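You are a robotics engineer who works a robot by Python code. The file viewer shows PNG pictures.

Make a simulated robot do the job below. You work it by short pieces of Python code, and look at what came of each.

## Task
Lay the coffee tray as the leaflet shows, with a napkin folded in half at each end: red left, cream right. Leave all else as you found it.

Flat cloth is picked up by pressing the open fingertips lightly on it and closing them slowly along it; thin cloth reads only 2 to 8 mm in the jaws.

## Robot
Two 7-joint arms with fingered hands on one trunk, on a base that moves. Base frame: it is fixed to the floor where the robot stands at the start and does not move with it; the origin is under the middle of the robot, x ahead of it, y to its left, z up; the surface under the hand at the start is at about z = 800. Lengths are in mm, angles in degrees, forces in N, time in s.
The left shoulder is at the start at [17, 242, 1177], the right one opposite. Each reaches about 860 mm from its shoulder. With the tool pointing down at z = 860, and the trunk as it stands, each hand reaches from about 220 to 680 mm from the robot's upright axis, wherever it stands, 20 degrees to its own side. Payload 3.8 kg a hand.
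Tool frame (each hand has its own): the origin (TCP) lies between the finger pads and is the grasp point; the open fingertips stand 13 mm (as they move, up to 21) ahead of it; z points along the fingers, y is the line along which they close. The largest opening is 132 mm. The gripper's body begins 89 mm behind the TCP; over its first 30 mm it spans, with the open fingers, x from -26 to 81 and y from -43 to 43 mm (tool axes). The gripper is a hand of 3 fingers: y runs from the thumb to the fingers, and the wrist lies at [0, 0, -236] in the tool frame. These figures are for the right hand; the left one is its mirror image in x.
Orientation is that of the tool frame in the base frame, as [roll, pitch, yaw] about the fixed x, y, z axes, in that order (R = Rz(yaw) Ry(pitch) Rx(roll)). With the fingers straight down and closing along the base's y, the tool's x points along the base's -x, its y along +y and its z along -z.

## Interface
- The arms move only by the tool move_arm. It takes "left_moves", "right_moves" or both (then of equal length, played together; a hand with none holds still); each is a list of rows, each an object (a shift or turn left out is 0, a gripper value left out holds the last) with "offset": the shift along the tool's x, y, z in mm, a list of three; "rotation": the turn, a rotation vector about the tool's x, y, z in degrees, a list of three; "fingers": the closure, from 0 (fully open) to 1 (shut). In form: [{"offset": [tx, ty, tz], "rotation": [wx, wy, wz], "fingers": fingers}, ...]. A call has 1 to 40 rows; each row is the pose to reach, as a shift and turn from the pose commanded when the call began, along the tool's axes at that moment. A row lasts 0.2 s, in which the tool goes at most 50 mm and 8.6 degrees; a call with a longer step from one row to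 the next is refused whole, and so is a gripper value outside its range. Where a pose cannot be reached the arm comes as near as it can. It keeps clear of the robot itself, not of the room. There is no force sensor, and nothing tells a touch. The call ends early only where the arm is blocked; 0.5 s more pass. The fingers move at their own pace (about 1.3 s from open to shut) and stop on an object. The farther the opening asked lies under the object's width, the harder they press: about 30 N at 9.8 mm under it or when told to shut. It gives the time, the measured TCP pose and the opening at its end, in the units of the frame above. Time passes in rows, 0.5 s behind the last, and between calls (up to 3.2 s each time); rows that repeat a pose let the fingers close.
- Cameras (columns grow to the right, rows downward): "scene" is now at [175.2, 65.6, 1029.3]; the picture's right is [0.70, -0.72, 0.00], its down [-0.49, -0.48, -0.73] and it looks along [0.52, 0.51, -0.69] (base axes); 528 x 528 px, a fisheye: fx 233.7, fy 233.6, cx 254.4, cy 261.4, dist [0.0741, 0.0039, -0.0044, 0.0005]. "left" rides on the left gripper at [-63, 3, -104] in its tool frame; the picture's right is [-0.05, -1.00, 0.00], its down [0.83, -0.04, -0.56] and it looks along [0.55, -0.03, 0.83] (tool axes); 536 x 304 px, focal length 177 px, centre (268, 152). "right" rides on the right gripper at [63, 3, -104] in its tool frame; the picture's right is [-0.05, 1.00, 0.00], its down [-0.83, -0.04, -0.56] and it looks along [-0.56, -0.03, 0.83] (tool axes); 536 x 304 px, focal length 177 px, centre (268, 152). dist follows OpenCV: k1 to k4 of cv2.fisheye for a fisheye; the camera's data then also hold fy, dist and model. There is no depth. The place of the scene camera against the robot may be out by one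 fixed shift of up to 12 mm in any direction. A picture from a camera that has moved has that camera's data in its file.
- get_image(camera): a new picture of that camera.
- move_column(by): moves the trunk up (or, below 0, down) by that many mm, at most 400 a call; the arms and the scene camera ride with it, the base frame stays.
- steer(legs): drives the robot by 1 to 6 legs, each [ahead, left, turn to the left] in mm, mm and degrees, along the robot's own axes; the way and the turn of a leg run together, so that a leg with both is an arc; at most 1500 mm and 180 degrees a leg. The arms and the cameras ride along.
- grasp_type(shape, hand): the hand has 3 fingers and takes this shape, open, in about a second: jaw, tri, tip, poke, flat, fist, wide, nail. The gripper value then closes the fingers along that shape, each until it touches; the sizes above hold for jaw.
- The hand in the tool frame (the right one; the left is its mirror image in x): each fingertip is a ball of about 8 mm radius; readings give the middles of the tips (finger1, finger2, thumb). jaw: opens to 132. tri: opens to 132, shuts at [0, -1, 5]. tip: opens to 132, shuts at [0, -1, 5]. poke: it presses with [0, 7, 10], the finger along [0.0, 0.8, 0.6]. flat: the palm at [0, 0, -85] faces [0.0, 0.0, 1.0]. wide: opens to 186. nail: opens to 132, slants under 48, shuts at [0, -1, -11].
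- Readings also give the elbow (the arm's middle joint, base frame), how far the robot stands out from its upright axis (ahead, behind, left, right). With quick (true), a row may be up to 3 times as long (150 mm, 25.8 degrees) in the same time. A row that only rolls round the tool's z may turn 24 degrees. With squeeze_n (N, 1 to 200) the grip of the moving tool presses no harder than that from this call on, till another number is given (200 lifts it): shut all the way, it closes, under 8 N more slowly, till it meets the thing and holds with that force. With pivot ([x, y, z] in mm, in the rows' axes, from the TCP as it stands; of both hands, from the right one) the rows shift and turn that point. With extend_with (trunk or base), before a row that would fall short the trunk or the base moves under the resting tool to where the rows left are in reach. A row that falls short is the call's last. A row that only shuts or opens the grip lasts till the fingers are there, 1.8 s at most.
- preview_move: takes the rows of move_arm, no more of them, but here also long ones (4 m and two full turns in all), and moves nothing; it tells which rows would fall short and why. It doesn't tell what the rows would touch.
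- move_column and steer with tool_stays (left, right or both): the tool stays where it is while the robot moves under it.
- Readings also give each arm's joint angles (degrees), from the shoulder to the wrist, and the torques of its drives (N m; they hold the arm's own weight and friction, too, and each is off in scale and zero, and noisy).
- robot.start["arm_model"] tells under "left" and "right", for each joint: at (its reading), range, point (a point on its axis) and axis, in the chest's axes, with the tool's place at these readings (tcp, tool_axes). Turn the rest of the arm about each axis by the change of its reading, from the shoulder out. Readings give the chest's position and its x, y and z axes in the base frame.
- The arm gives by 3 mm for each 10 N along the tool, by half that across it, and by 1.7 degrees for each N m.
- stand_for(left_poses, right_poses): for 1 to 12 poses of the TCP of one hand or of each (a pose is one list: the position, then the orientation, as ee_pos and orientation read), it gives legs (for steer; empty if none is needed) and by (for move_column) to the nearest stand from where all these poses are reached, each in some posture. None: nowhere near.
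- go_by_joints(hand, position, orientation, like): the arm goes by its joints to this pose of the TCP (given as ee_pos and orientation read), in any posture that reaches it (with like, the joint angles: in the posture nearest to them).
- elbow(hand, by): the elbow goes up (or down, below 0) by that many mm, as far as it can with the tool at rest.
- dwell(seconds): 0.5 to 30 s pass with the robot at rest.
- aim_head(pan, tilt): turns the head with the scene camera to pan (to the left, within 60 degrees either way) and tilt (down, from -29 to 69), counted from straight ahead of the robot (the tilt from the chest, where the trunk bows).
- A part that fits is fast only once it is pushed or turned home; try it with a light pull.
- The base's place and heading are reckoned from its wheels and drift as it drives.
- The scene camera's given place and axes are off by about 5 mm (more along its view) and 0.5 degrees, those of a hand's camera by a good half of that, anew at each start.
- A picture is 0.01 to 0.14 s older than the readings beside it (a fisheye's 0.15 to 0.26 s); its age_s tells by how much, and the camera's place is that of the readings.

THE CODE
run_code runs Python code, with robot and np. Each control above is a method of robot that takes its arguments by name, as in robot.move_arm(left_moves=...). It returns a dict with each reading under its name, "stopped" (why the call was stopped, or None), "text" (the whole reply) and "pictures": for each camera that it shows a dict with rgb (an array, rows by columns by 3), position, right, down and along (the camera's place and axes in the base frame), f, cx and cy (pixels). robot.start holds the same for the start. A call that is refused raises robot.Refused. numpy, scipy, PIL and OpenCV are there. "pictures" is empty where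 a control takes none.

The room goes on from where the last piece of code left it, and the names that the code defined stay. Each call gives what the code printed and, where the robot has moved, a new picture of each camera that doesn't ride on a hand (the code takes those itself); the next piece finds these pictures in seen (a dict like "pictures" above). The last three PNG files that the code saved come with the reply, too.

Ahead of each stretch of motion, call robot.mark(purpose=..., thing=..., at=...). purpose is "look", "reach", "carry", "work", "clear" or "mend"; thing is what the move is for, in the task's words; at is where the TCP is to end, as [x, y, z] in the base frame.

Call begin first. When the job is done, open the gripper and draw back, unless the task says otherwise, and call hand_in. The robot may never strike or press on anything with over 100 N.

Request:
begin()

```text
The code runs in /workdir/runs/start0.
time: 0.0
left_ee_pos: [328.9, 400.3, 991.7]
left_orientation: [179.9, 0.0, -179.9]
left_gripper_width: 132.1
left_shape: jaw
left_fingertips: [[-12.6, 73.2, 4.6], [11.5, 74.1, 5.1], [-0.2, -75.2, 3.9]]
left_joint angles: [26.3, 98.6, -12.3, 121.9, -80.3, 89.0, -52.7]
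left_joint torques: [10.69, 10.27, 6.4, -0.43, 0.03, -0.04, -0.02]
left_elbow: [77.0, 555.8, 1225.7]
right_ee_pos: [434.2, 61.4, 991.8]
right_orientation: [180.0, 0.0, 180.0]
right_gripper_width: 132.0
right_shape: jaw
right_fingertips: [[11.0, 73.4, 5.7], [-11.3, 73.2, 4.9], [-0.2, -74.6, 4.5]]
right_joint angles: [99.7, 23.9, -70.6, 83.5, 92.2, -92.9, -10.0]
right_joint torques: [16.87, 3.76, 5.5, -0.42, -0.04, -0.27, -0.13]
right_elbow: [352.2, -228.8, 1211.4]
trunk travel left (down, up): [-476.0, 6.0]
robot x, y, heading: [-1.7, 0.9, 0.2]
stands out: [477.0, 280.0, 629.0, 312.0]
chest position: [-12.5, -0.9, 1178.6]
chest axes: [[0.9886, 0.0, -0.1504], [0.0, 1.0, 0.0], [0.1504, 0.0, 0.9886]]
head pan, tilt: [44.3, 43.5]
at 0 s; pictures: scene
```

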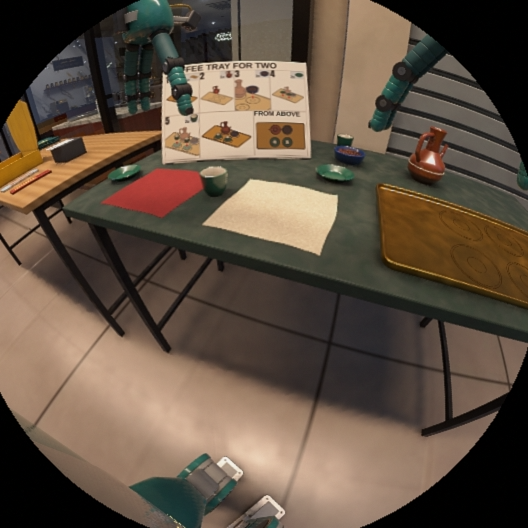

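```python
from PIL import Image
import cv2, json
print(robot.start.keys())
for k,v in robot.start.items():
    if k not in('pictures','text'): print(k,v)
def save(p,name,scale=2,crop=None):
    im=Image.fromarray(p['rgb'])
    if crop: im=im.crop(crop)
    im=im.resize((int(im.width*scale),int(im.height*scale)),Image.LANCZOS); im.save(name)
P={}
for c in ['scene','left','right']:
    r=robot.get_image(camera=c)
    P[c]=r['pictures'][c]
    print({k:v for k,v in P[c].items() if k!='rgb'})
save(P['scene'],'s.png',5,(150,50,330,180))
save(P['left'],'l.png',2); save(P['right'],'r.png',2)
```

```text
dict_keys(['stopped', 'text', 'time', 'left_ee_pos', 'left_orientation', 'left_gripper_width', 'left_shape', 'left_fingertips', 'left_joint angles', 'left_joint torques', 'left_elbow', 'right_ee_pos', 'right_orientation', 'right_gripper_width', 'right_shape', 'right_fingertips', 'right_joint angles', 'right_joint torques', 'right_elbow', 'trunk travel left (down, up)', 'robot x, y, heading', 'stands out', 'chest position', 'chest axes', 'head pan, tilt', 'pictures', 'arm_model'])
stopped None
time 0.0
left_ee_pos [328.9, 400.3, 991.7]
left_orientation [179.9, 0.0, -179.9]
left_gripper_width 132.1
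left_shape jaw
left_fingertips [[-12.6, 73.2, 4.6], [11.5, 74.1, 5.1], [-0.2, -75.2, 3.9]]
left_joint angles [26.3, 98.6, -12.3, 121.9, -80.3, 89.0, -52.7]
left_joint torques [10.69, 10.27, 6.4, -0.43, 0.03, -0.04, -0.02]
left_elbow [77.0, 555.8, 1225.7]
right_ee_pos [434.2, 61.4, 991.8]
right_orientation [180.0, 0.0, 180.0]
right_gripper_width 132.0
right_shape jaw
right_fingertips [[11.0, 73.4, 5.7], [-11.3, 73.2, 4.9], [-0.2, -74.6, 4.5]]
right_joint angles [99.7, 23.9, -70.6, 83.5, 92.2, -92.9, -10.0]
right_joint torques [16.87, 3.76, 5.5, -0.42, -0.04, -0.27, -0.13]
right_elbow [352.2, -228.8, 1211.4]
trunk travel left (down, up) [-476.0, 6.0]
robot x, y, heading [-1.7, 0.9, 0.2]
stands out [477.0, 280.0, 629.0, 312.0]
chest position [-12.5, -0.9, 1178.6]
chest axes [[0.9886, 0.0, -0.1504], [0.0, 1.0, 0.0], [0.1504, 0.0, 0.9886]]
head pan, tilt [44.3, 43.5]
arm_model {'left': {'at': [26.27, 98.58, -12.32, 121.85, -80.31, 89.05, -52.71], 'range': [[-66.0, 170.0], [-23.0, 147.0], [-147.0, 147.0], [2.0, 144.0], [-164.0, 164.0], [-115.0, 115.0], [-172.0, 172.0]], 'point': [[20.0, 173.9, 0.0], [29.0, 242.3, 2.0], [35.4, 337.5, 17.9], [79.1, 556.6, 61.5], [171.0, 522.0, 78.8], [330.5, 399.3, 99.6], [338.8, 399.3, 45.3]], 'axis': [[0.0, -0.9553, -0.2955], [0.8967, -0.1308, 0.4228], [-0.0663, -0.9842, -0.1639], [0.2361, 0.1441, -0.961], [-0.7885, 0.6064, -0.1028], [0.5995, 0.7951, 0.0914], [-0.1502, -0.0003, 0.9887]], 'slides': [False, False, False, False, False, False, False], 'tcp': [366.0, 399.3, -134.0], 'tool_axes': [[-0.9887, 0.0007, -0.1502], [0.0006, 1.0, 0.0004], [0.1502, 0.0003, -0.9887]]}, 'right': {'at': [99.69, 23.94, -70.62, 83.5, 92.23, -92.86, -10.0], 'range': [[-66.0, 170.0], [-23.0, 147.0], [-147.0, 147.0], [2.0, 144.0], [-164.0, 164.0], [-115.0, 115.0], [-172.0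, 172.0]], 'point': [[20.0, -173.9, 0.0], [40.1, -235.9, 22.8], [134.8, -242.0, 41.6], [357.3, -226.7, 87.0], [401.5, -138.2, 99.7], [434.7, 60.8, 114.9], [443.0, 60.8, 60.6]], 'axis': [[0.0, -0.9553, 0.2955], [0.1683, -0.2913, -0.9417], [0.9789, -0.063, 0.1945], [-0.1973, -0.0419, 0.9795], [0.164, 0.9836, 0.0751], [0.9735, -0.1737, 0.1489], [0.1511, -0.0005, -0.9885]], 'slides': [False, False, False, False, False, False, False], 'tcp': [470.4, 60.7, -118.7], 'tool_axes': [[-0.9885, 0.0001, -0.1511], [0.0002, 1.0, -0.0005], [0.1511, -0.0005, -0.9885]]}}
{'position': array([ 175.2,   65.6, 1029.3]), 'right': array([ 0.6988, -0.7153,  0.    ]), 'down': array([-0.4923, -0.4809, -0.7255]), 'along': array([ 0.519 ,  0.507 , -0.6882]), 'f': 233.7, 'cx': 254.4, 'cy': 261.4, 'fy': 233.6, 'dist': array([ 0.0741,  0.0039, -0.0044,  0.0005]), 'model': 'fisheye', 'age_s': 0.221}
{'position': array([ 392.2,  402.5, 1096.4]), 'right': array([ 0.0496, -0.9988,  0.    ]), 'down': array([-0.8305, -0.0412,  0.5554]), 'along': array([-0.5547, -0.0275, -0.8316]), 'f': 176.8, 'cx': 268.0, 'cy': 152.0, 'age_s': 0.041}
{'position': array([ 370.5,   63.4, 1095.5]), 'right': array([ 0.0531,  0.9986, -0.0014]), 'down': array([ 0.8295, -0.0432,  0.5569]), 'along': array([ 0.556 , -0.0307, -0.8306]), 'f': 176.8, 'cx': 268.0, 'cy': 152.0, 'age_s': 0.025}
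at 0 s; pictures: s.png, l.png, r.png
```

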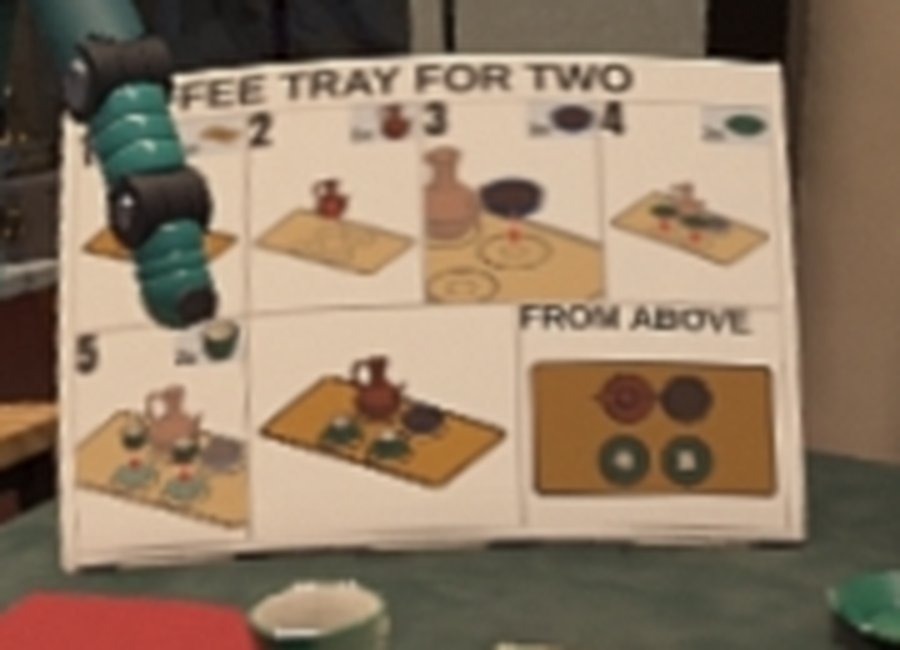

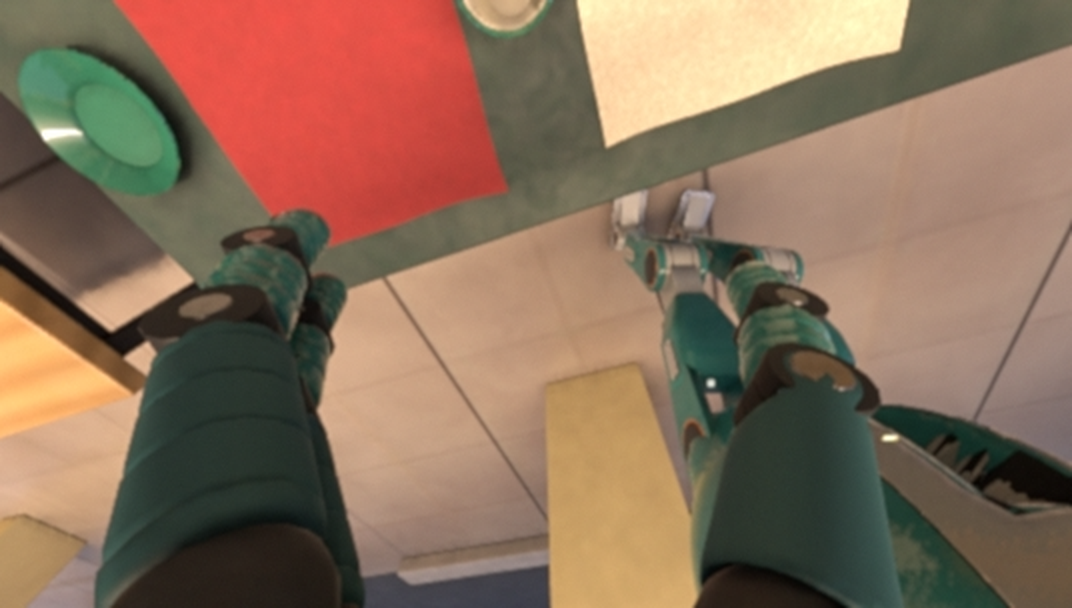

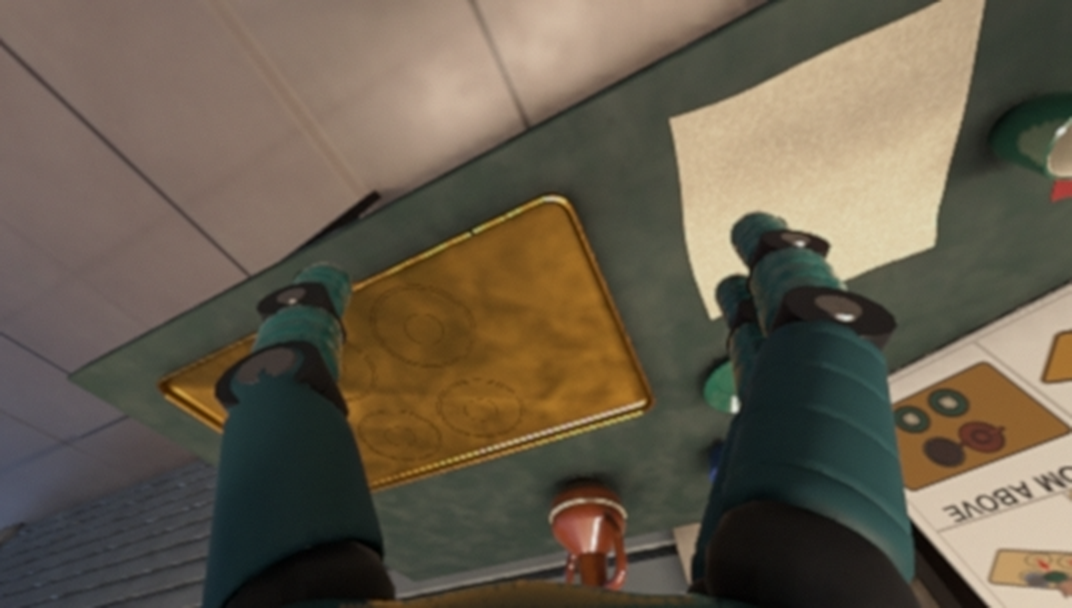

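```python
from scipy.spatial.transform import Rotation as Rot
from PIL import ImageDraw
def camR(p): return np.stack([p['right'],p['down'],p['along']],1)
def proj(p,X):
    X=np.asarray(X,float); sh=X.shape[:-1]; X=X.reshape(-1,3)
    c=(X-p['position'])@camR(p)
    if p.get('model')=='fisheye':
        r=np.hypot(c[:,0],c[:,1]); th=np.arctan2(r,c[:,2]); k=p['dist']
        td=th*(1+k[0]*th**2+k[1]*th**4+k[2]*th**6+k[3]*th**8)
        u=p['cx']+p['f']*td*c[:,0]/np.maximum(r,1e-9); v=p['cy']+p['fy']*td*c[:,1]/np.maximum(r,1e-9)
    else:
        z=np.where(c[:,2]>1,c[:,2],np.nan)
        u=p['cx']+p['f']*c[:,0]/z; v=p['cy']+p['f']*c[:,1]/z
    return np.stack([u,v],-1).reshape(*sh,2)
def ray(p,u,v):
    x=(u-p['cx'])/p['f']; y=(v-p['cy'])/p.get('fy',p['f'])
    if p.get('model')=='fisheye':
        td=np.hypot(x,y); th=td; k=p['dist']
        for i in range(30): th=td/(1+k[0]*th**2+k[1]*th**4+k[2]*th**6+k[3]*th**8)
        d=np.array([np.sin(th)*x/max(td,1e-9),np.sin(th)*y/max(td,1e-9),np.cos(th)])
    else: d=np.array([x,y,1.])
    d=camR(p)@d; return d/np.linalg.norm(d)
def onz(p,u,v,z):
    d=ray(p,u,v); return p['position']+d*(z-p['position'][2])/d[2]
def tri(obs):
    A=np.zeros((3,3));b=np.zeros(3)
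    for p,u,v in obs:
        d=ray(p,u,v);M=np.eye(3)-np.outer(d,d);A+=M;b+=M@p['position']
    X=np.linalg.solve(A,b)
    return X,[np.round(proj(p,X)-[u,v],1) for p,u,v in obs]
def top(p,z,x0,x1,y0,y1,s=1.0,grid=50,name=None):
    # x up, y left
    xs=x1-np.arange(int((x1-x0)*s))/s; ys=y1-np.arange(int((y1-y0)*s))/s
    X,Y=np.meshgrid(xs,ys,indexing='ij')
    uv=np.nan_to_num(proj(p,np.stack([X,Y,np.full_like(X,z)],-1)),nan=-10).astype(np.float32)
    im=Image.fromarray(cv2.remap(p['rgb'],uv[...,0],uv[...,1],cv2.INTER_CUBIC))
    if grid:
        d=ImageDraw.Draw(im,'RGBA')
        for x in range(int(np.ceil(x0/grid)*grid),int(x1),grid):
            d.line([(0,(x1-x)*s),(im.width,(x1-x)*s)],fill=(255,255,255,60)); d.text((2,(x1-x)*s),str(x),fill=(255,255,0))
        for y in range(int(np.ceil(y0/grid)*grid),int(y1),grid):
            d.line([((y1-y)*s,0),((y1-y)*s,im.height)],fill=(255,255,255,60)); d.text(((y1-y)*s+2,2),str(y),fill=(255,255,0))
    if name: im.save(name)
    return im
top(P['scene'],800,100,1000,-500,900,0.9,100,'t1.png')
top(P['right'],800,100,1000,-500,900,0.9,100,'t2.png')
top(P['left'],800,100,1000,-500,900,0.9,100,'t3.png')
```

```text
at 0 s; pictures: t1.png, t2.png, t3.png
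```

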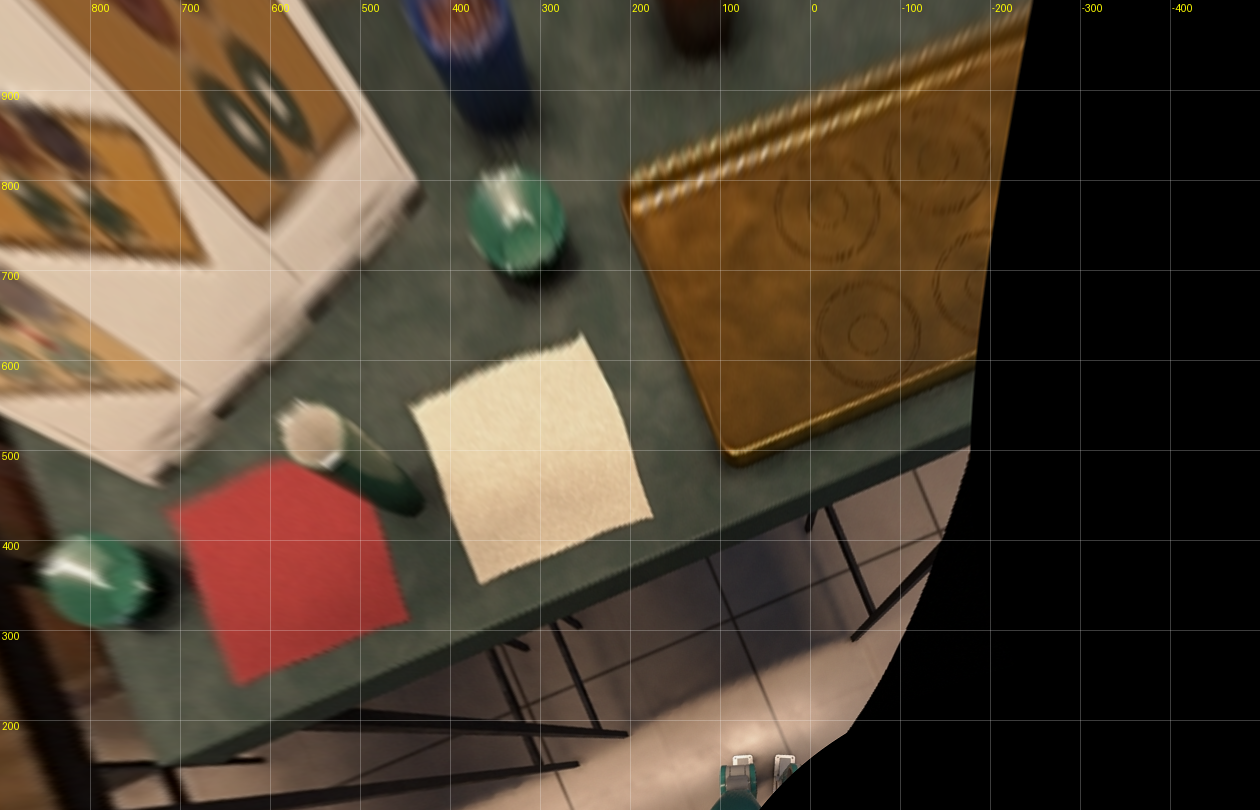

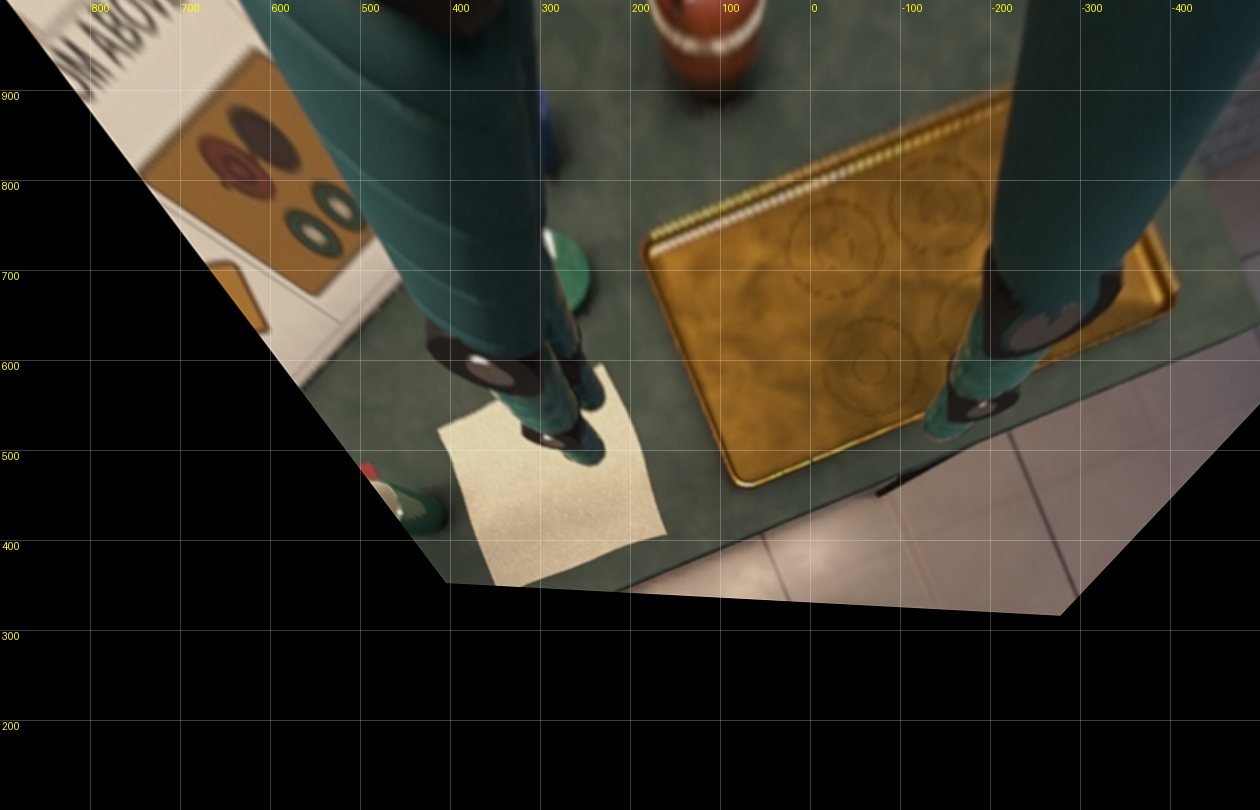

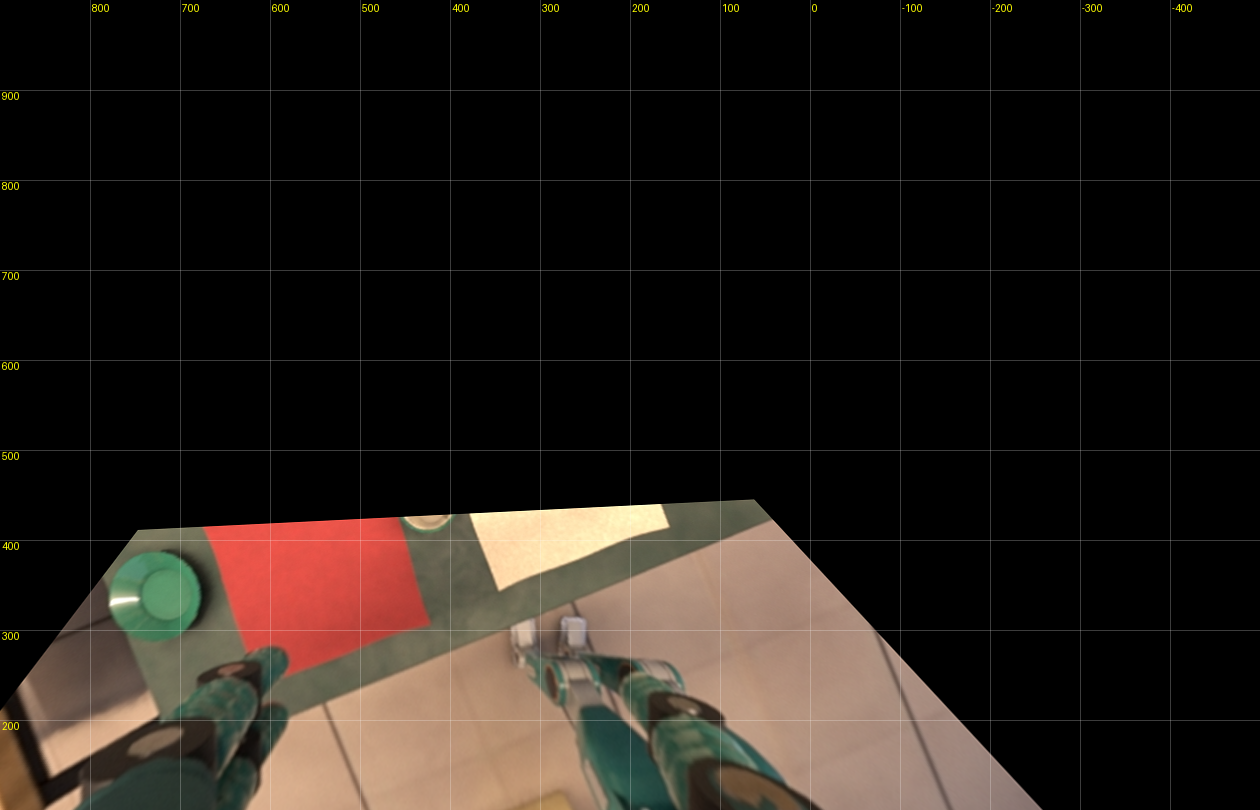

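```python
robot.mark(purpose="look",thing="coffee tray",at=[434,61,992])
r=robot.aim_head(pan=8,tilt=25)
print(r['text'])
P['s1']=robot.get_image(camera='scene')['pictures']['scene']
print({k:v for k,v in P['s1'].items() if k!='rgb'})
save(P['s1'],'s.png',2)
save(P['scene'],'s0.png',5,(290,110,470,220))
```

```text
time: 1.4
left_ee_pos: [328.9, 400.3, 991.7]
left_orientation: [179.9, 0.0, -179.9]
left_gripper_width: 132.1
left_shape: jaw
left_fingertips: [[-12.6, 73.2, 4.6], [11.5, 74.1, 5.1], [-0.2, -75.2, 3.9]]
left_joint angles: [26.3, 98.6, -12.3, 121.9, -80.3, 89.0, -52.7]
left_joint torques: [10.83, 10.44, 6.77, -0.41, 0.03, -0.01, -0.07]
left_elbow: [77.0, 555.8, 1225.7]
right_ee_pos: [434.2, 61.5, 991.7]
right_orientation: [180.0, 0.0, 180.0]
right_gripper_width: 132.0
right_shape: jaw
right_fingertips: [[11.0, 73.4, 5.7], [-11.3, 73.2, 4.9], [-0.2, -74.6, 4.5]]
right_joint angles: [99.7, 23.9, -70.6, 83.5, 92.2, -92.9, -10.0]
right_joint torques: [16.87, 3.66, 5.65, -0.43, -0.03, -0.25, -0.14]
right_elbow: [352.2, -228.8, 1211.4]
trunk travel left (down, up): [-476.0, 6.0]
robot x, y, heading: [-1.7, 0.9, 0.2]
stands out: [477.0, 280.0, 629.0, 312.0]
chest position: [-12.5, -0.9, 1178.6]
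chest axes: [[0.9886, 0.0, -0.1504], [0.0, 1.0, 0.0], [0.1504, 0.0, 0.9886]]
head pan, tilt: [7.9, 25.0]
{'position': array([ 213.4,   14.7, 1061.7]), 'right': array([ 0.138 , -0.9904,  0.    ]), 'down': array([-0.4192, -0.0584, -0.906 ]), 'along': array([ 0.8974,  0.125 , -0.4232]), 'f': 233.7, 'cx': 254.4, 'cy': 261.4, 'fy': 233.6, 'dist': array([ 0.0741,  0.0039, -0.0044,  0.0005]), 'model': 'fisheye', 'age_s': 0.212}
at 1 s; pictures: scene, s.png, s0.png
```

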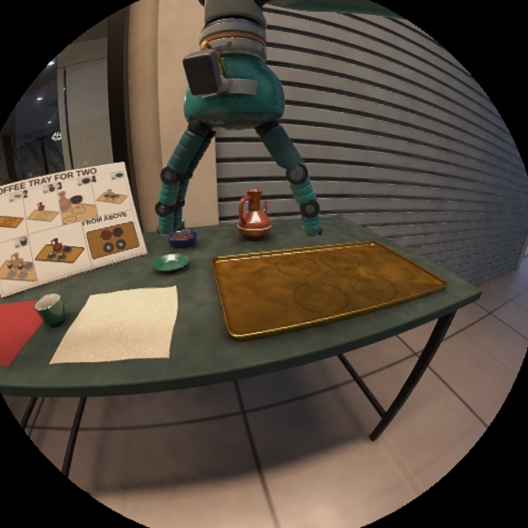

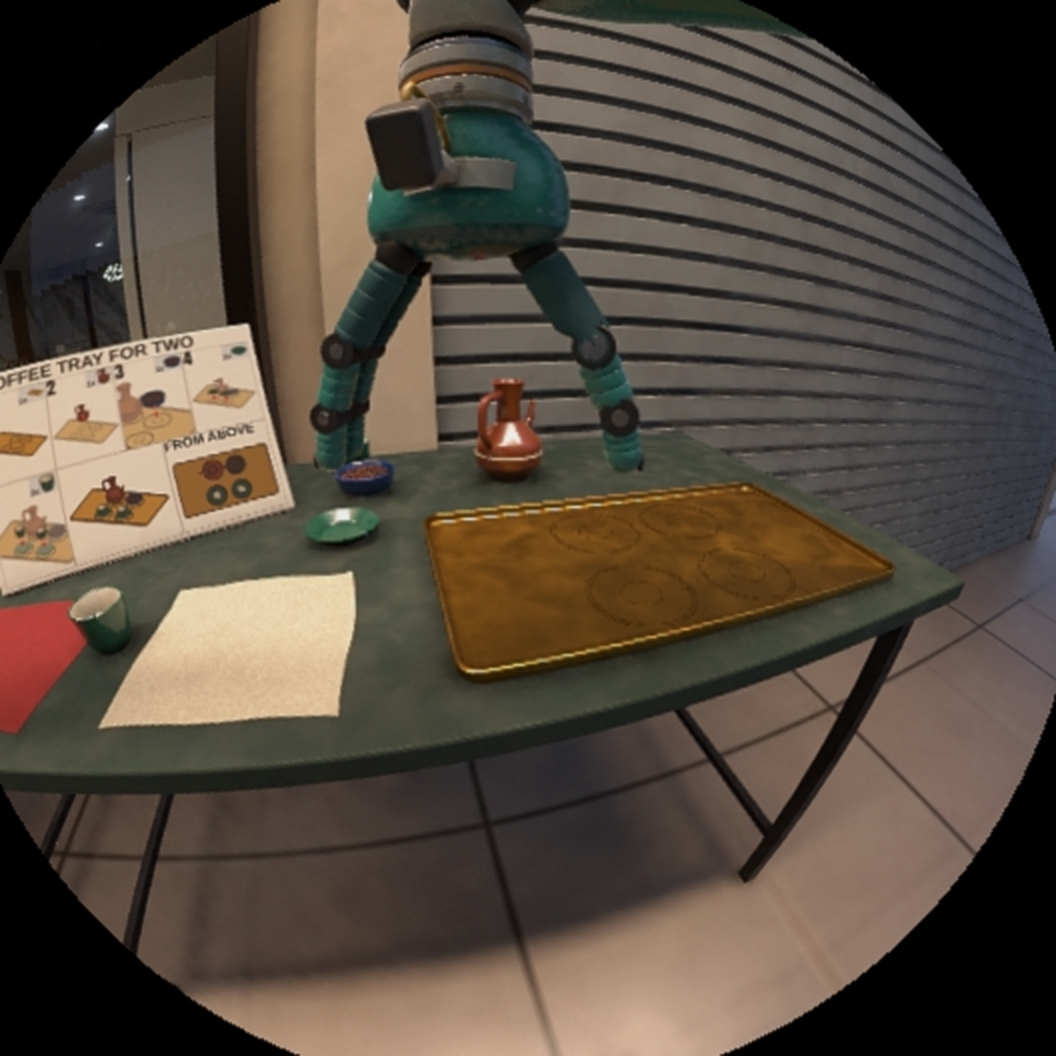

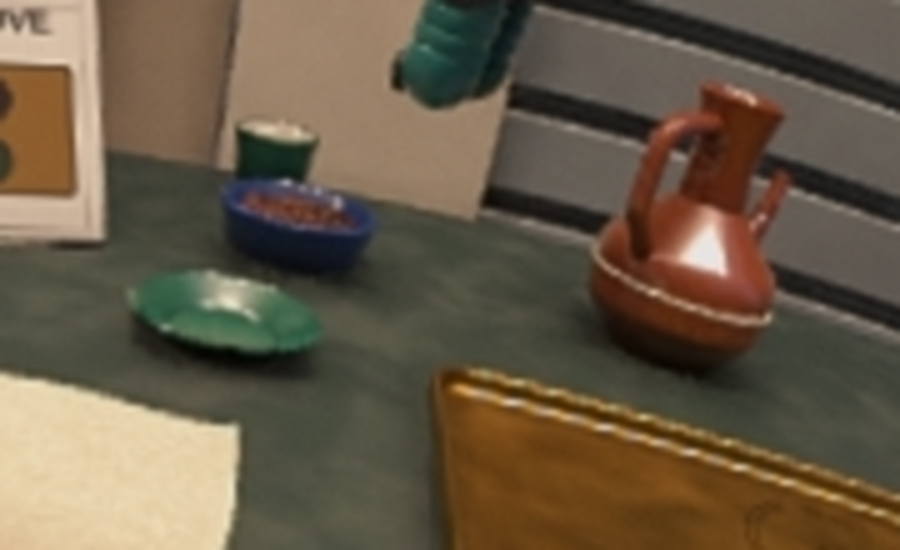

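```python
def avg(cam,n=6):
    ps=[robot.get_image(camera=cam)['pictures'][cam] for i in range(n)]
    p=dict(ps[-1]); p['rgb']=np.mean([q['rgb'] for q in ps],0).round().astype(np.uint8); return p
def zoom(p,box,s,name,step=10):
    im=Image.fromarray(p['rgb']).crop(box); im=im.resize((int(im.width*s),int(im.height*s)),Image.BICUBIC)
    if step:
        d=ImageDraw.Draw(im,'RGBA')
        for u in range(-(-box[0]//step)*step,box[2],step):
            x=(u-box[0]+.5)*s; d.line([(x,0),(x,im.height)],fill=(255,255,255,45)); d.text((x+1,1),str(u),fill=(0,255,255))
        for v in range(-(-box[1]//step)*step,box[3],step):
            y=(v-box[1]+.5)*s; d.line([(0,y),(im.width,y)],fill=(255,255,255,45)); d.text((1,y),str(v),fill=(0,255,255))
    if name: im.save(name)
    return im
P['s1']=avg('scene'); P['right']=avg('right'); P['left']=avg('left')
zoom(P['s1'],(0,155,160,305),7,'a.png',0)
im=zoom(P['right'],(436,135,536,304),7,None,0).rotate(180); im.save('b.png')
zoom(P['scene'],(245,105,315,160),14,'c.png',0)
```

```text
at 1 s; pictures: a.png, b.png, c.png
```

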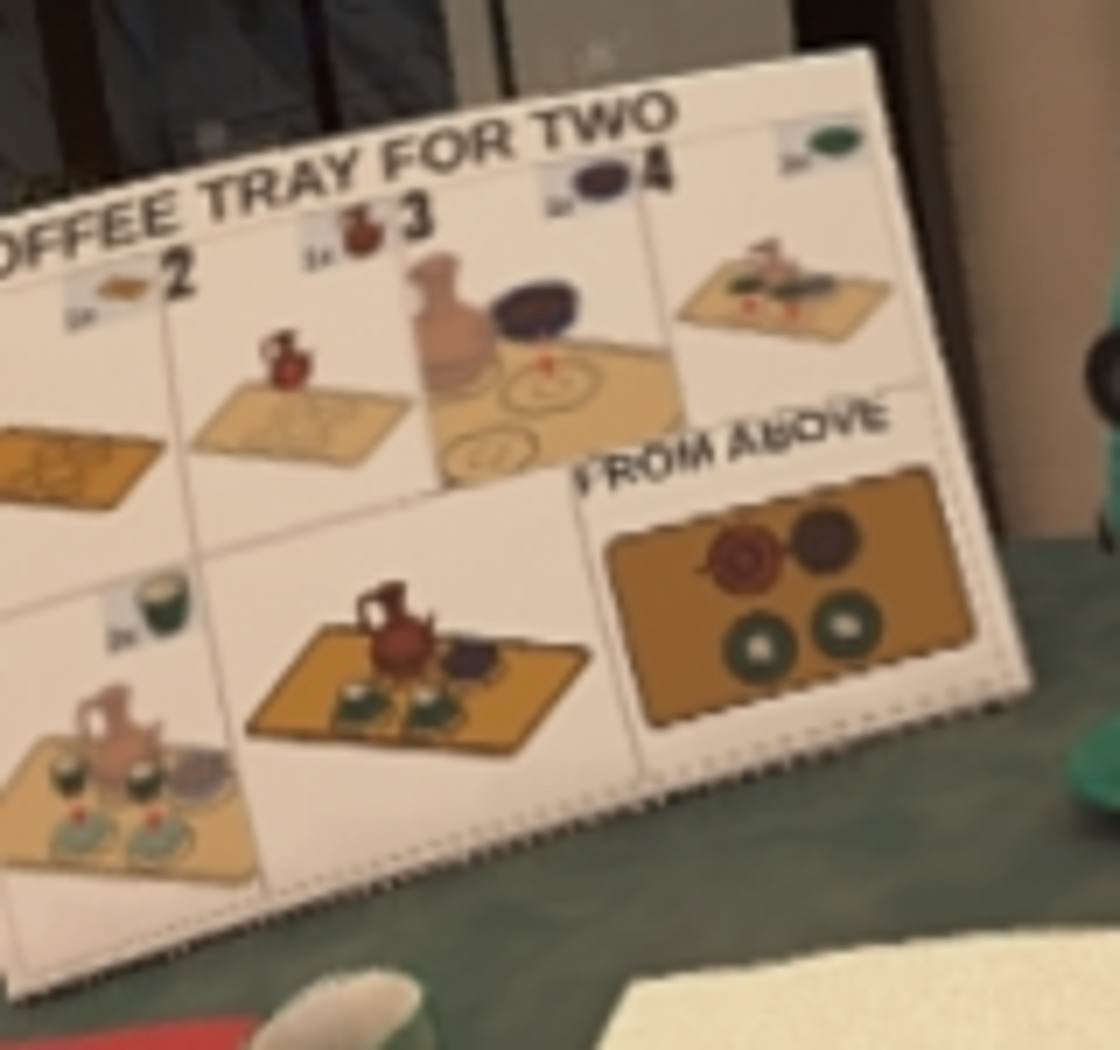

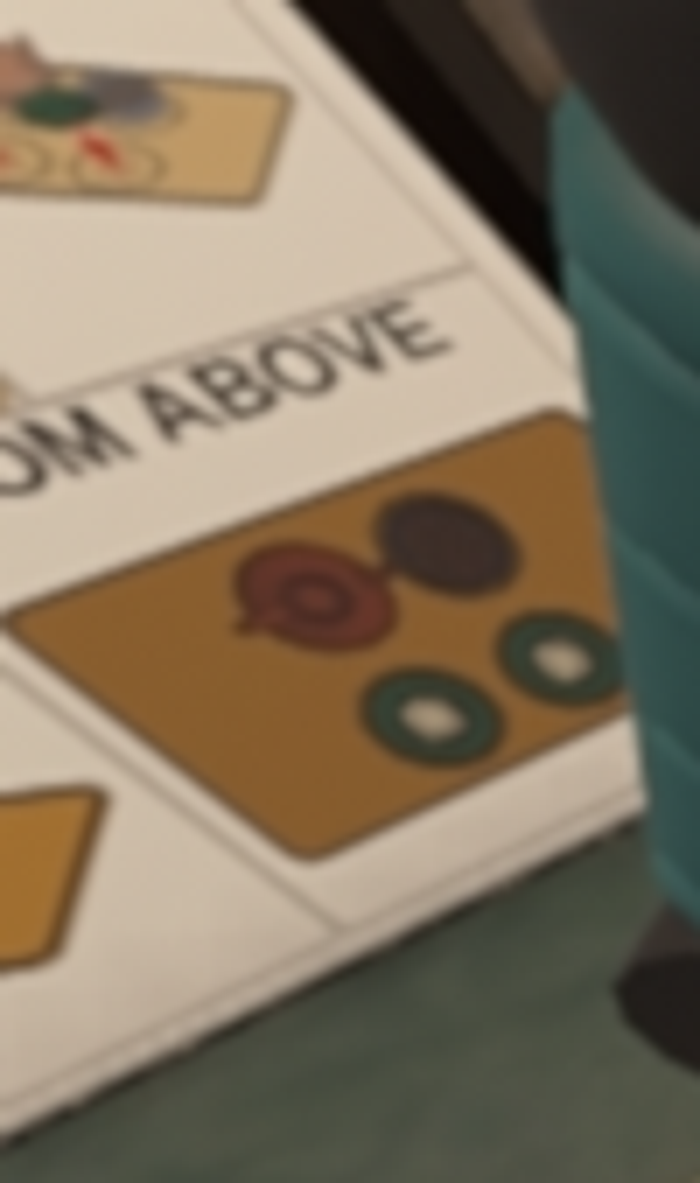

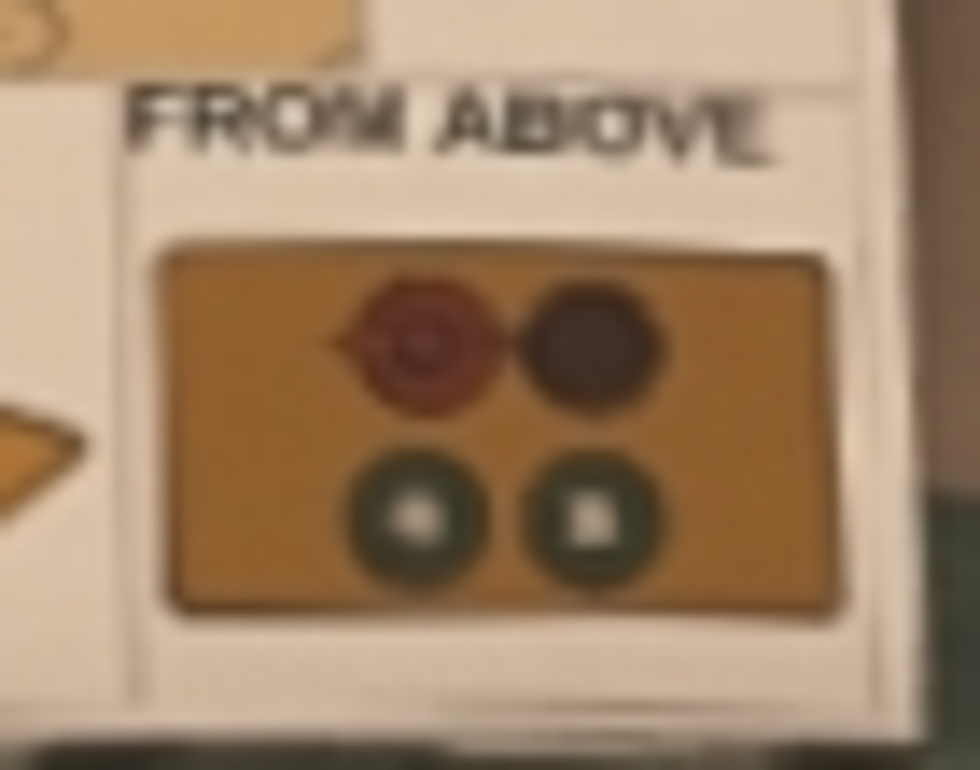

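```python
def sheet(items,name,half=12,s=12):
    ims=[]
    for p,u,v in items:
        u=int(u);v=int(v)
        ims.append(zoom(p,(u-half,v-half,u+half,v+half),s,None,5))
    n=len(ims); cols=min(n,4); rows=-(-n//cols); w=ims[0].width
    S=Image.new('RGB',(cols*(w+4),rows*(w+4)))
    for i,im in enumerate(ims): S.paste(im,((i%cols)*(w+4),(i//cols)*(w+4)))
    S.save(name)
sheet([(P['scene'],204,224),(P['scene'],321,253),(P['scene'],338,195),(P['scene'],247,180),
       (P['s1'],51,362),(P['s1'],169,357),(P['s1'],176,286),(P['s1'],91,294),
       (P['left'],303,73),(P['left'],450,25),(P['left'],253,95),(P['scene'],161,217),
       (P['right'],335,59),(P['right'],356,160),(P['right'],467,122),(P['s1'],12,364)],'a.png')
```

```text
at 1 s; pictures: a.png
```

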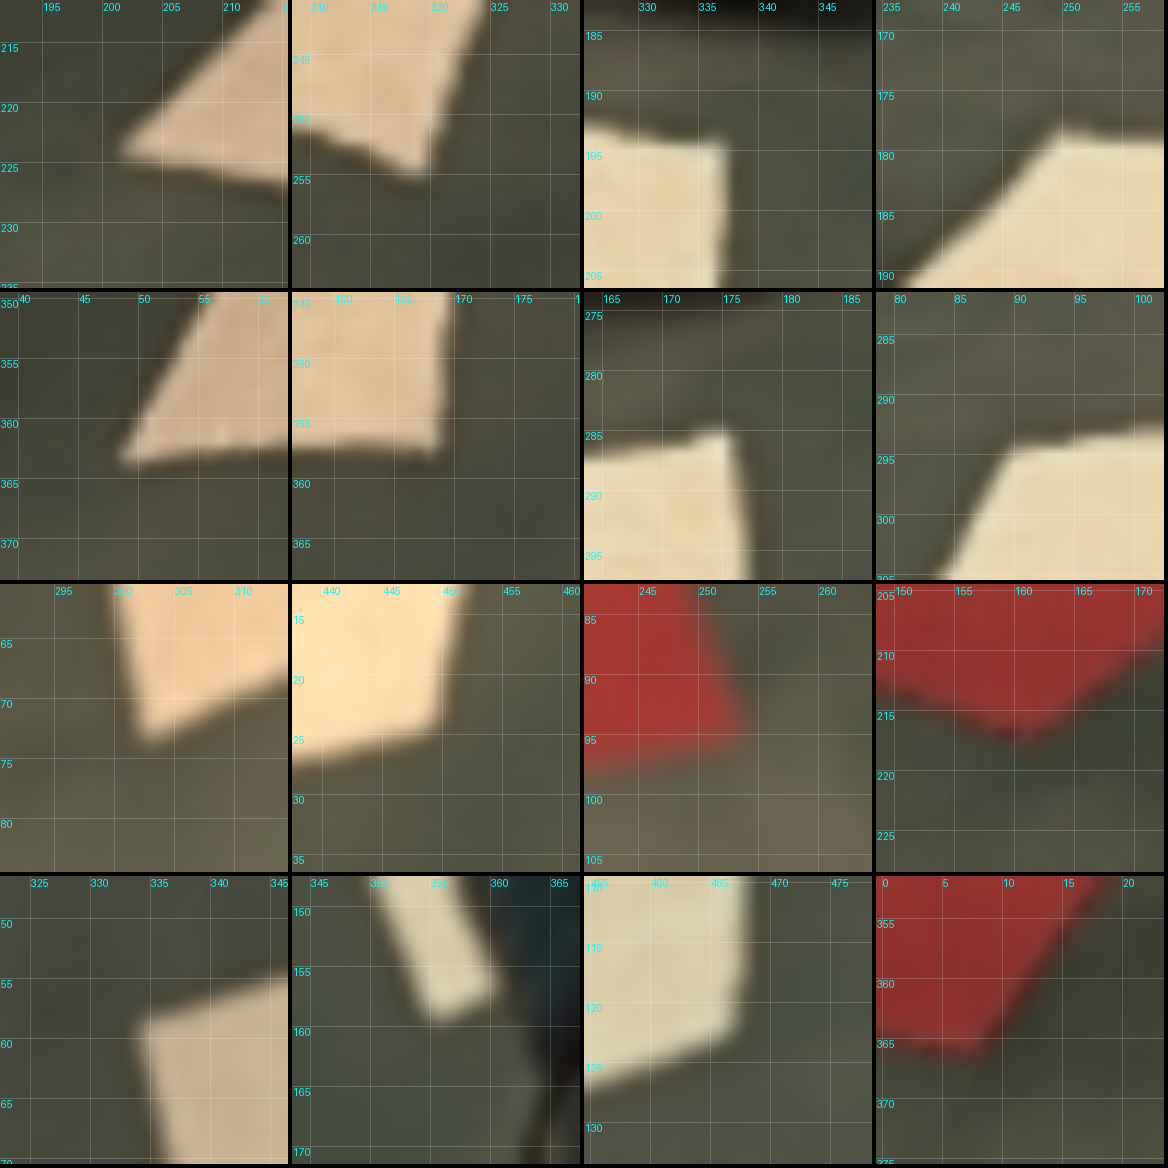

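```python
from scipy.optimize import least_squares
obs={'cFL':[('scene',201,224.4),('s1',48.2,363.9),('left',302.4,73.7)],
'cFR':[('scene',319.5,255.4),('s1',168.7,357.9),('left',449.8,24.6),('right',333.9,58.5)],
'cBR':[('scene',337.4,194.3),('s1',175.7,284.9),('right',354.8,159.9)],
'cBL':[('scene',249.4,178.3),('s1',89.6,294.6),('right',466.8,122.7)],
'rFR':[('scene',161.3,217.8),('s1',8,366.8),('left',254.3,95.5)]}
print(tri([(P['left'],449.8,24.6),(P['right'],333.9,58.5)]))
for k,o in obs.items(): print(k,[onz(P[c],u,v,800).round(1) for c,u,v in o])
def adj(p,dp,dr,loc=np.zeros(3)):
    q=dict(p); R=camR(p)@Rot.from_rotvec(np.radians(dr)).as_matrix()
    q['position']=p['position']+dp+camR(p)@loc; q['right'],q['down'],q['along']=R.T; return q
names=list(obs)
def res(x):
    z=x[0]; S=x[1:4]; sl=x[4:7]; sr=x[7:10]; ll=x[10:13]; lr=x[13:16]; rl=x[16:19]; rr=x[19:22]; pts=x[22:].reshape(-1,2)
    C={'scene':adj(P['scene'],S,sr,sl),'s1':adj(P['s1'],S,sr,sl),'left':adj(P['left'],0,lr,ll),'right':adj(P['right'],0,rr,rl)}
    out=[]
    for k,xy in zip(names,pts):
        for c,u,v in obs[k]: out+=list((proj(C[c],[*xy,z])-[u,v])/0.4)
    out+=list(S/6)+list(sl/[3,3,5])+list(sr/.4)+list(ll/2)+list(lr/.25)+list(rl/2)+list(rr/.25)
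    return np.array(out)
x0=np.r_[800,np.zeros(21),np.concatenate([onz(P[obs[k][-1][0]],*obs[k][-1][1:],800)[:2] for k in names])]
f=least_squares(res,x0); print(f.x.round(2),f.cost); print(np.sqrt(np.diag(np.linalg.inv(f.jac.T@f.jac))).round(1))
```

```text
(array([410.53083981, 158.31641613, 802.22564807]), [array([-2.3,  3.8]), array([-0.5,  3.3])])
cFL [array([350.2, 367.4, 800. ]), array([345.6, 361. , 800. ]), array([343.4, 346.5, 800. ])]
cFR [array([425.5, 174. , 800. ]), array([419.7, 170.3, 800. ]), array([415. , 155.9, 800. ]), array([406.5, 159.1, 800. ])]
cBR [array([631.5, 254. , 800. ]), array([621. , 249.2, 800. ]), array([597.4, 231.1, 800. ])]
cBL [array([547.8, 446.4, 800. ]), array([540.8, 437.1, 800. ]), array([523.3, 414.8, 800. ])]
rFR [array([310.8, 444.5, 800. ]), array([306.8, 436.6, 800. ]), array([306.1, 421. , 800. ])]
[ 8.0228e+02 -4.6000e-01 -6.2800e+00 -3.7900e+00 -1.0800e+00  2.4400e+00
  7.0000e-01 -3.6000e-01  4.0000e-02  5.1000e-01 -5.0000e-02  1.0000e+00
  2.7200e+00 -2.1000e-01 -2.0000e-01 -2.0000e-02  8.9000e-01  3.1400e+00
 -4.6000e-01 -3.3000e-01  1.8000e-01  1.1000e-01  3.4060e+02  3.4770e+02
  4.1072e+02  1.6080e+02  6.0332e+02  2.3441e+02  5.2857e+02  4.1893e+02
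  3.0355e+02  4.2181e+02] 8.91636845990088
[3.2 3.1 2.9 3.3 1.8 2.4 2.  0.2 0.2 0.1 1.9 1.7 1.7 0.2 0.2 0.2 1.8 1.7
 1.7 0.2 0.2 0.2 1.8 2.  1.7 1.7 3.  1.9 2.5 2.9 1.9 2.4]
at 1 s; pictures: none, as the robot has not moved
```

```python
CAL={'scene':(f.x[1:4].copy(),f.x[7:10].copy(),f.x[4:7].copy()),'left':(np.zeros(3),f.x[13:16].copy(),f.x[10:13].copy()),'right':(np.zeros(3),f.x[19:22].copy(),f.x[16:19].copy())}
def cal(p,c): return adj(p,*CAL[c])
TH=22.0
def Rz(a): return Rot.from_euler('z',a,degrees=True).as_matrix()
def toT(X): return np.asarray(X,float)@Rz(TH)
def toB(U): return np.asarray(U,float)@Rz(TH).T
def inT(p):
    q=dict(p)
    for k in('position','right','down','along'): q[k]=toT(p[k])
    return q
C0=inT(cal(P['scene'],'scene')); C1=inT(cal(P['s1'],'scene')); CL=inT(cal(P['left'],'left')); CR=inT(cal(P['right'],'right'))
top(C0,802,350,1250,-750,750,0.9,50,'t1.png')
top(C1,802,350,1250,-750,750,0.9,50,'t2.png')
top(CR,802,350,1250,-750,750,0.9,50,'t3.png')
print(tri([(cal(P['scene'],'scene'),232,467),(cal(P['left'],'left'),315,103)]))
```

```text
(array([ 80.45127359, 107.17824728,  83.85570622]), [array([-5. ,  0.6]), array([ 2.2, -2.4])])
at 1 s; pictures: t1.png, t2.png, t3.png
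```

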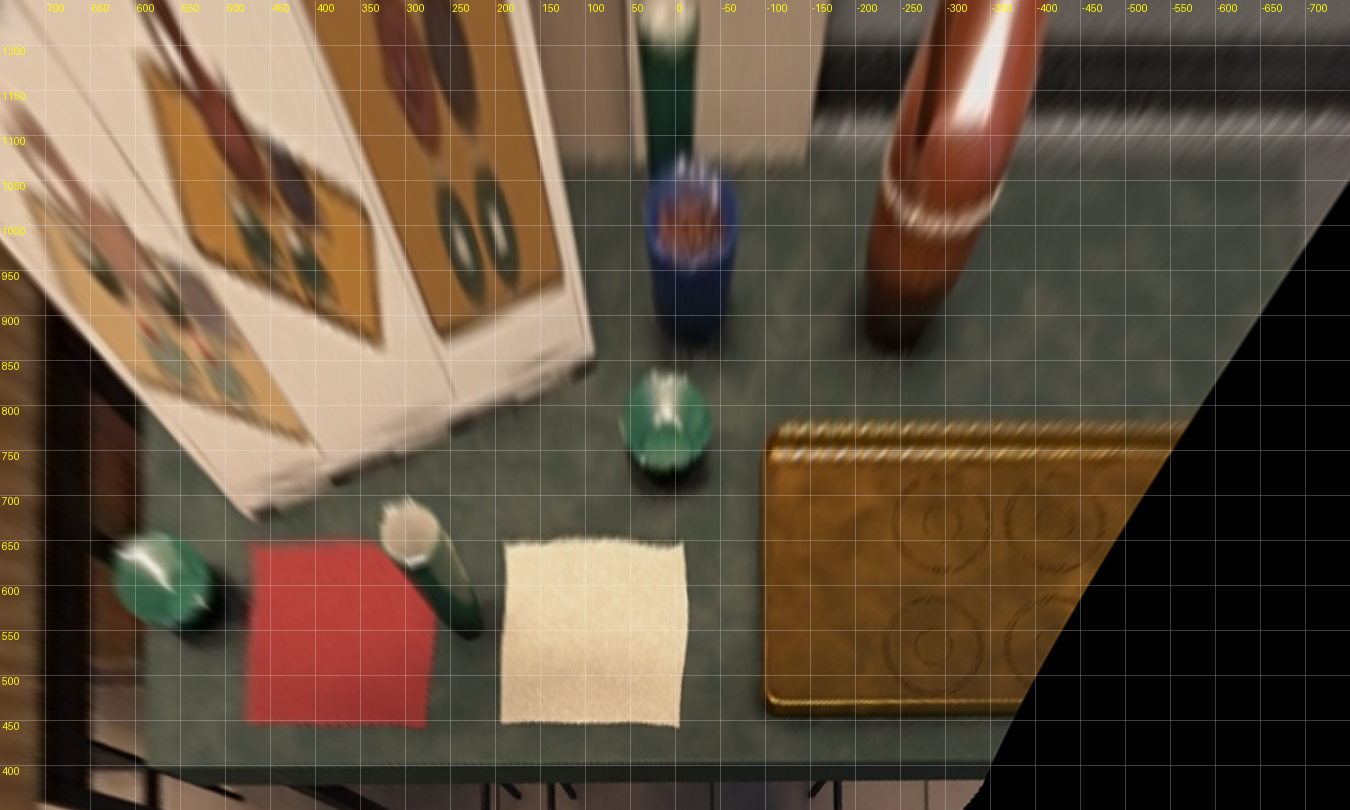

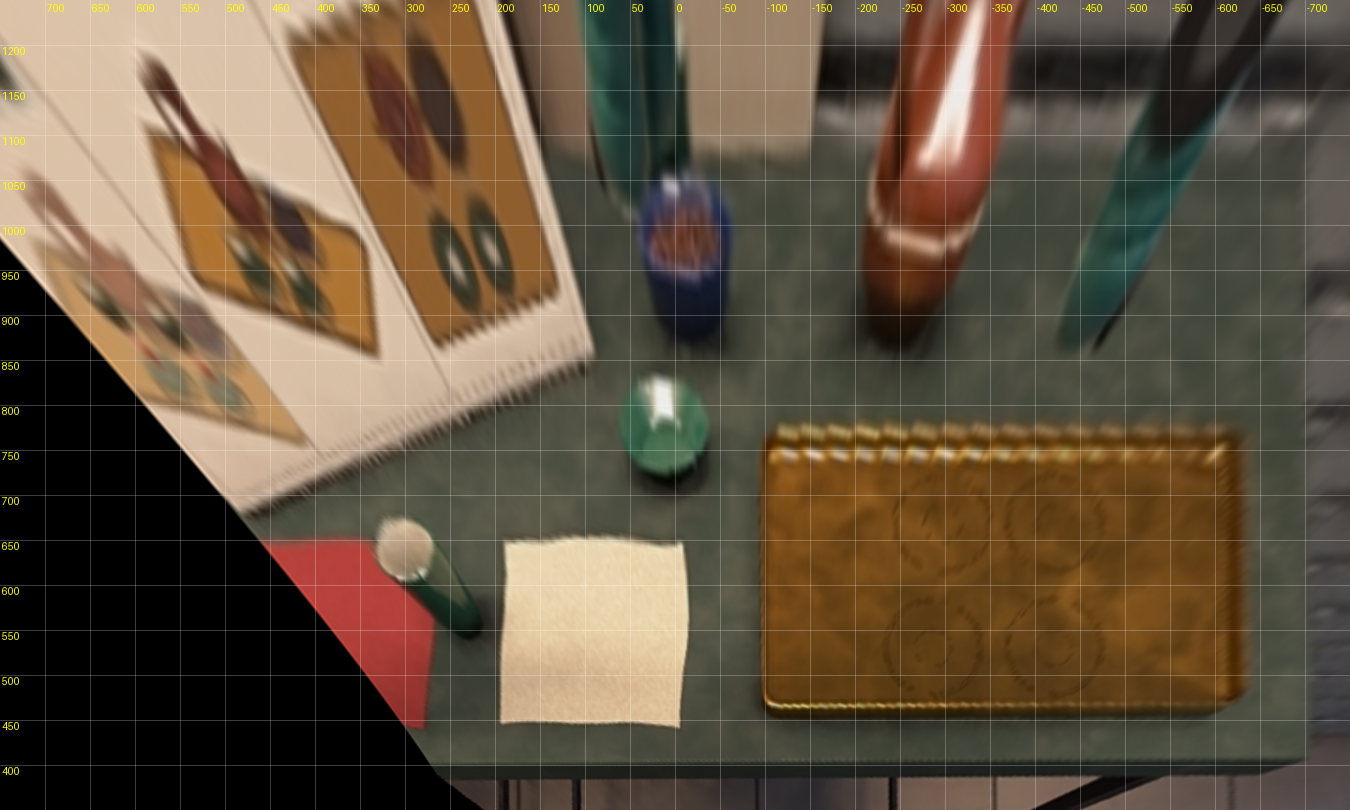

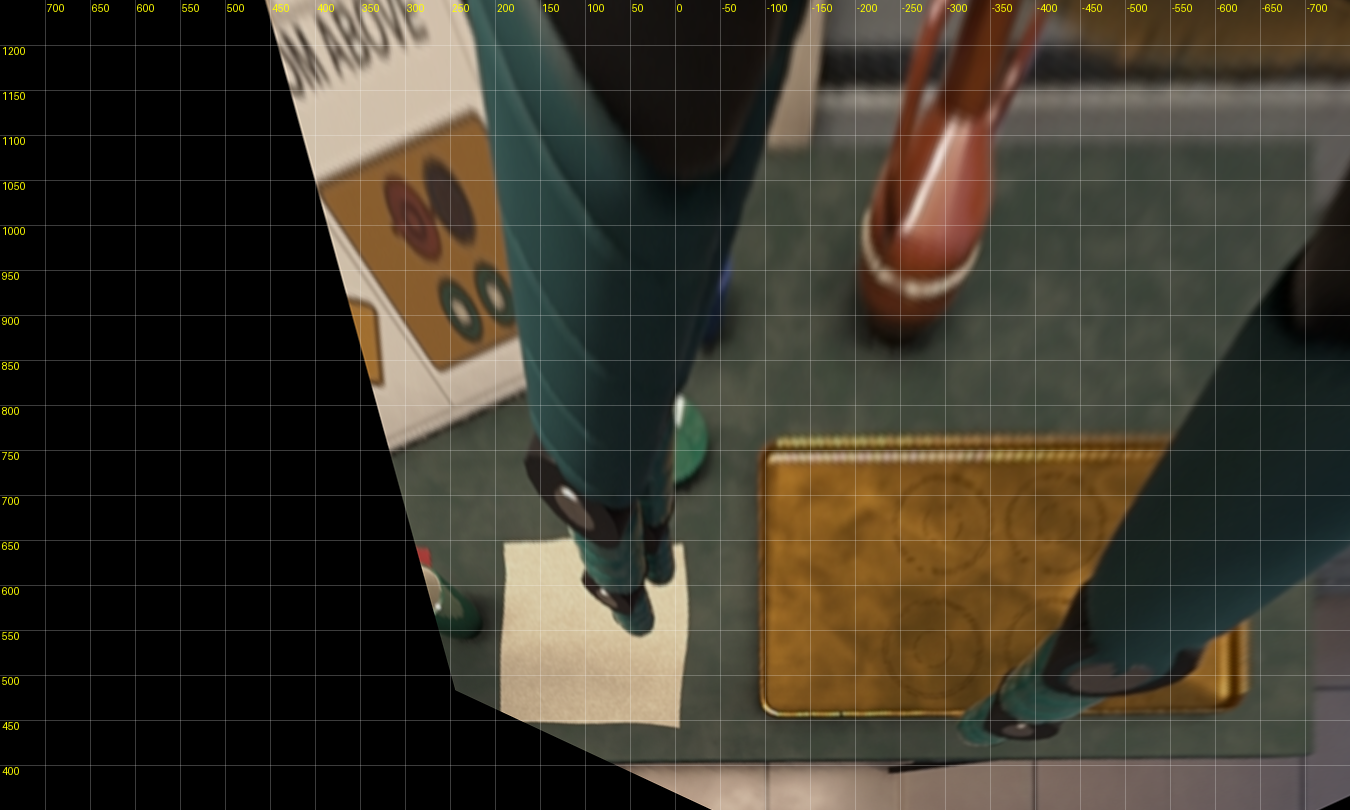

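```python
top(CL,0,-2000,1200,-1500,2000,0.3,200,'t1.png')
top(C0,0,-2000,1200,-1500,2000,0.3,200,'t2.png')
save(P['scene'],'s.png',2)
```

```text
at 1 s; pictures: t1.png, t2.png, s.png
```

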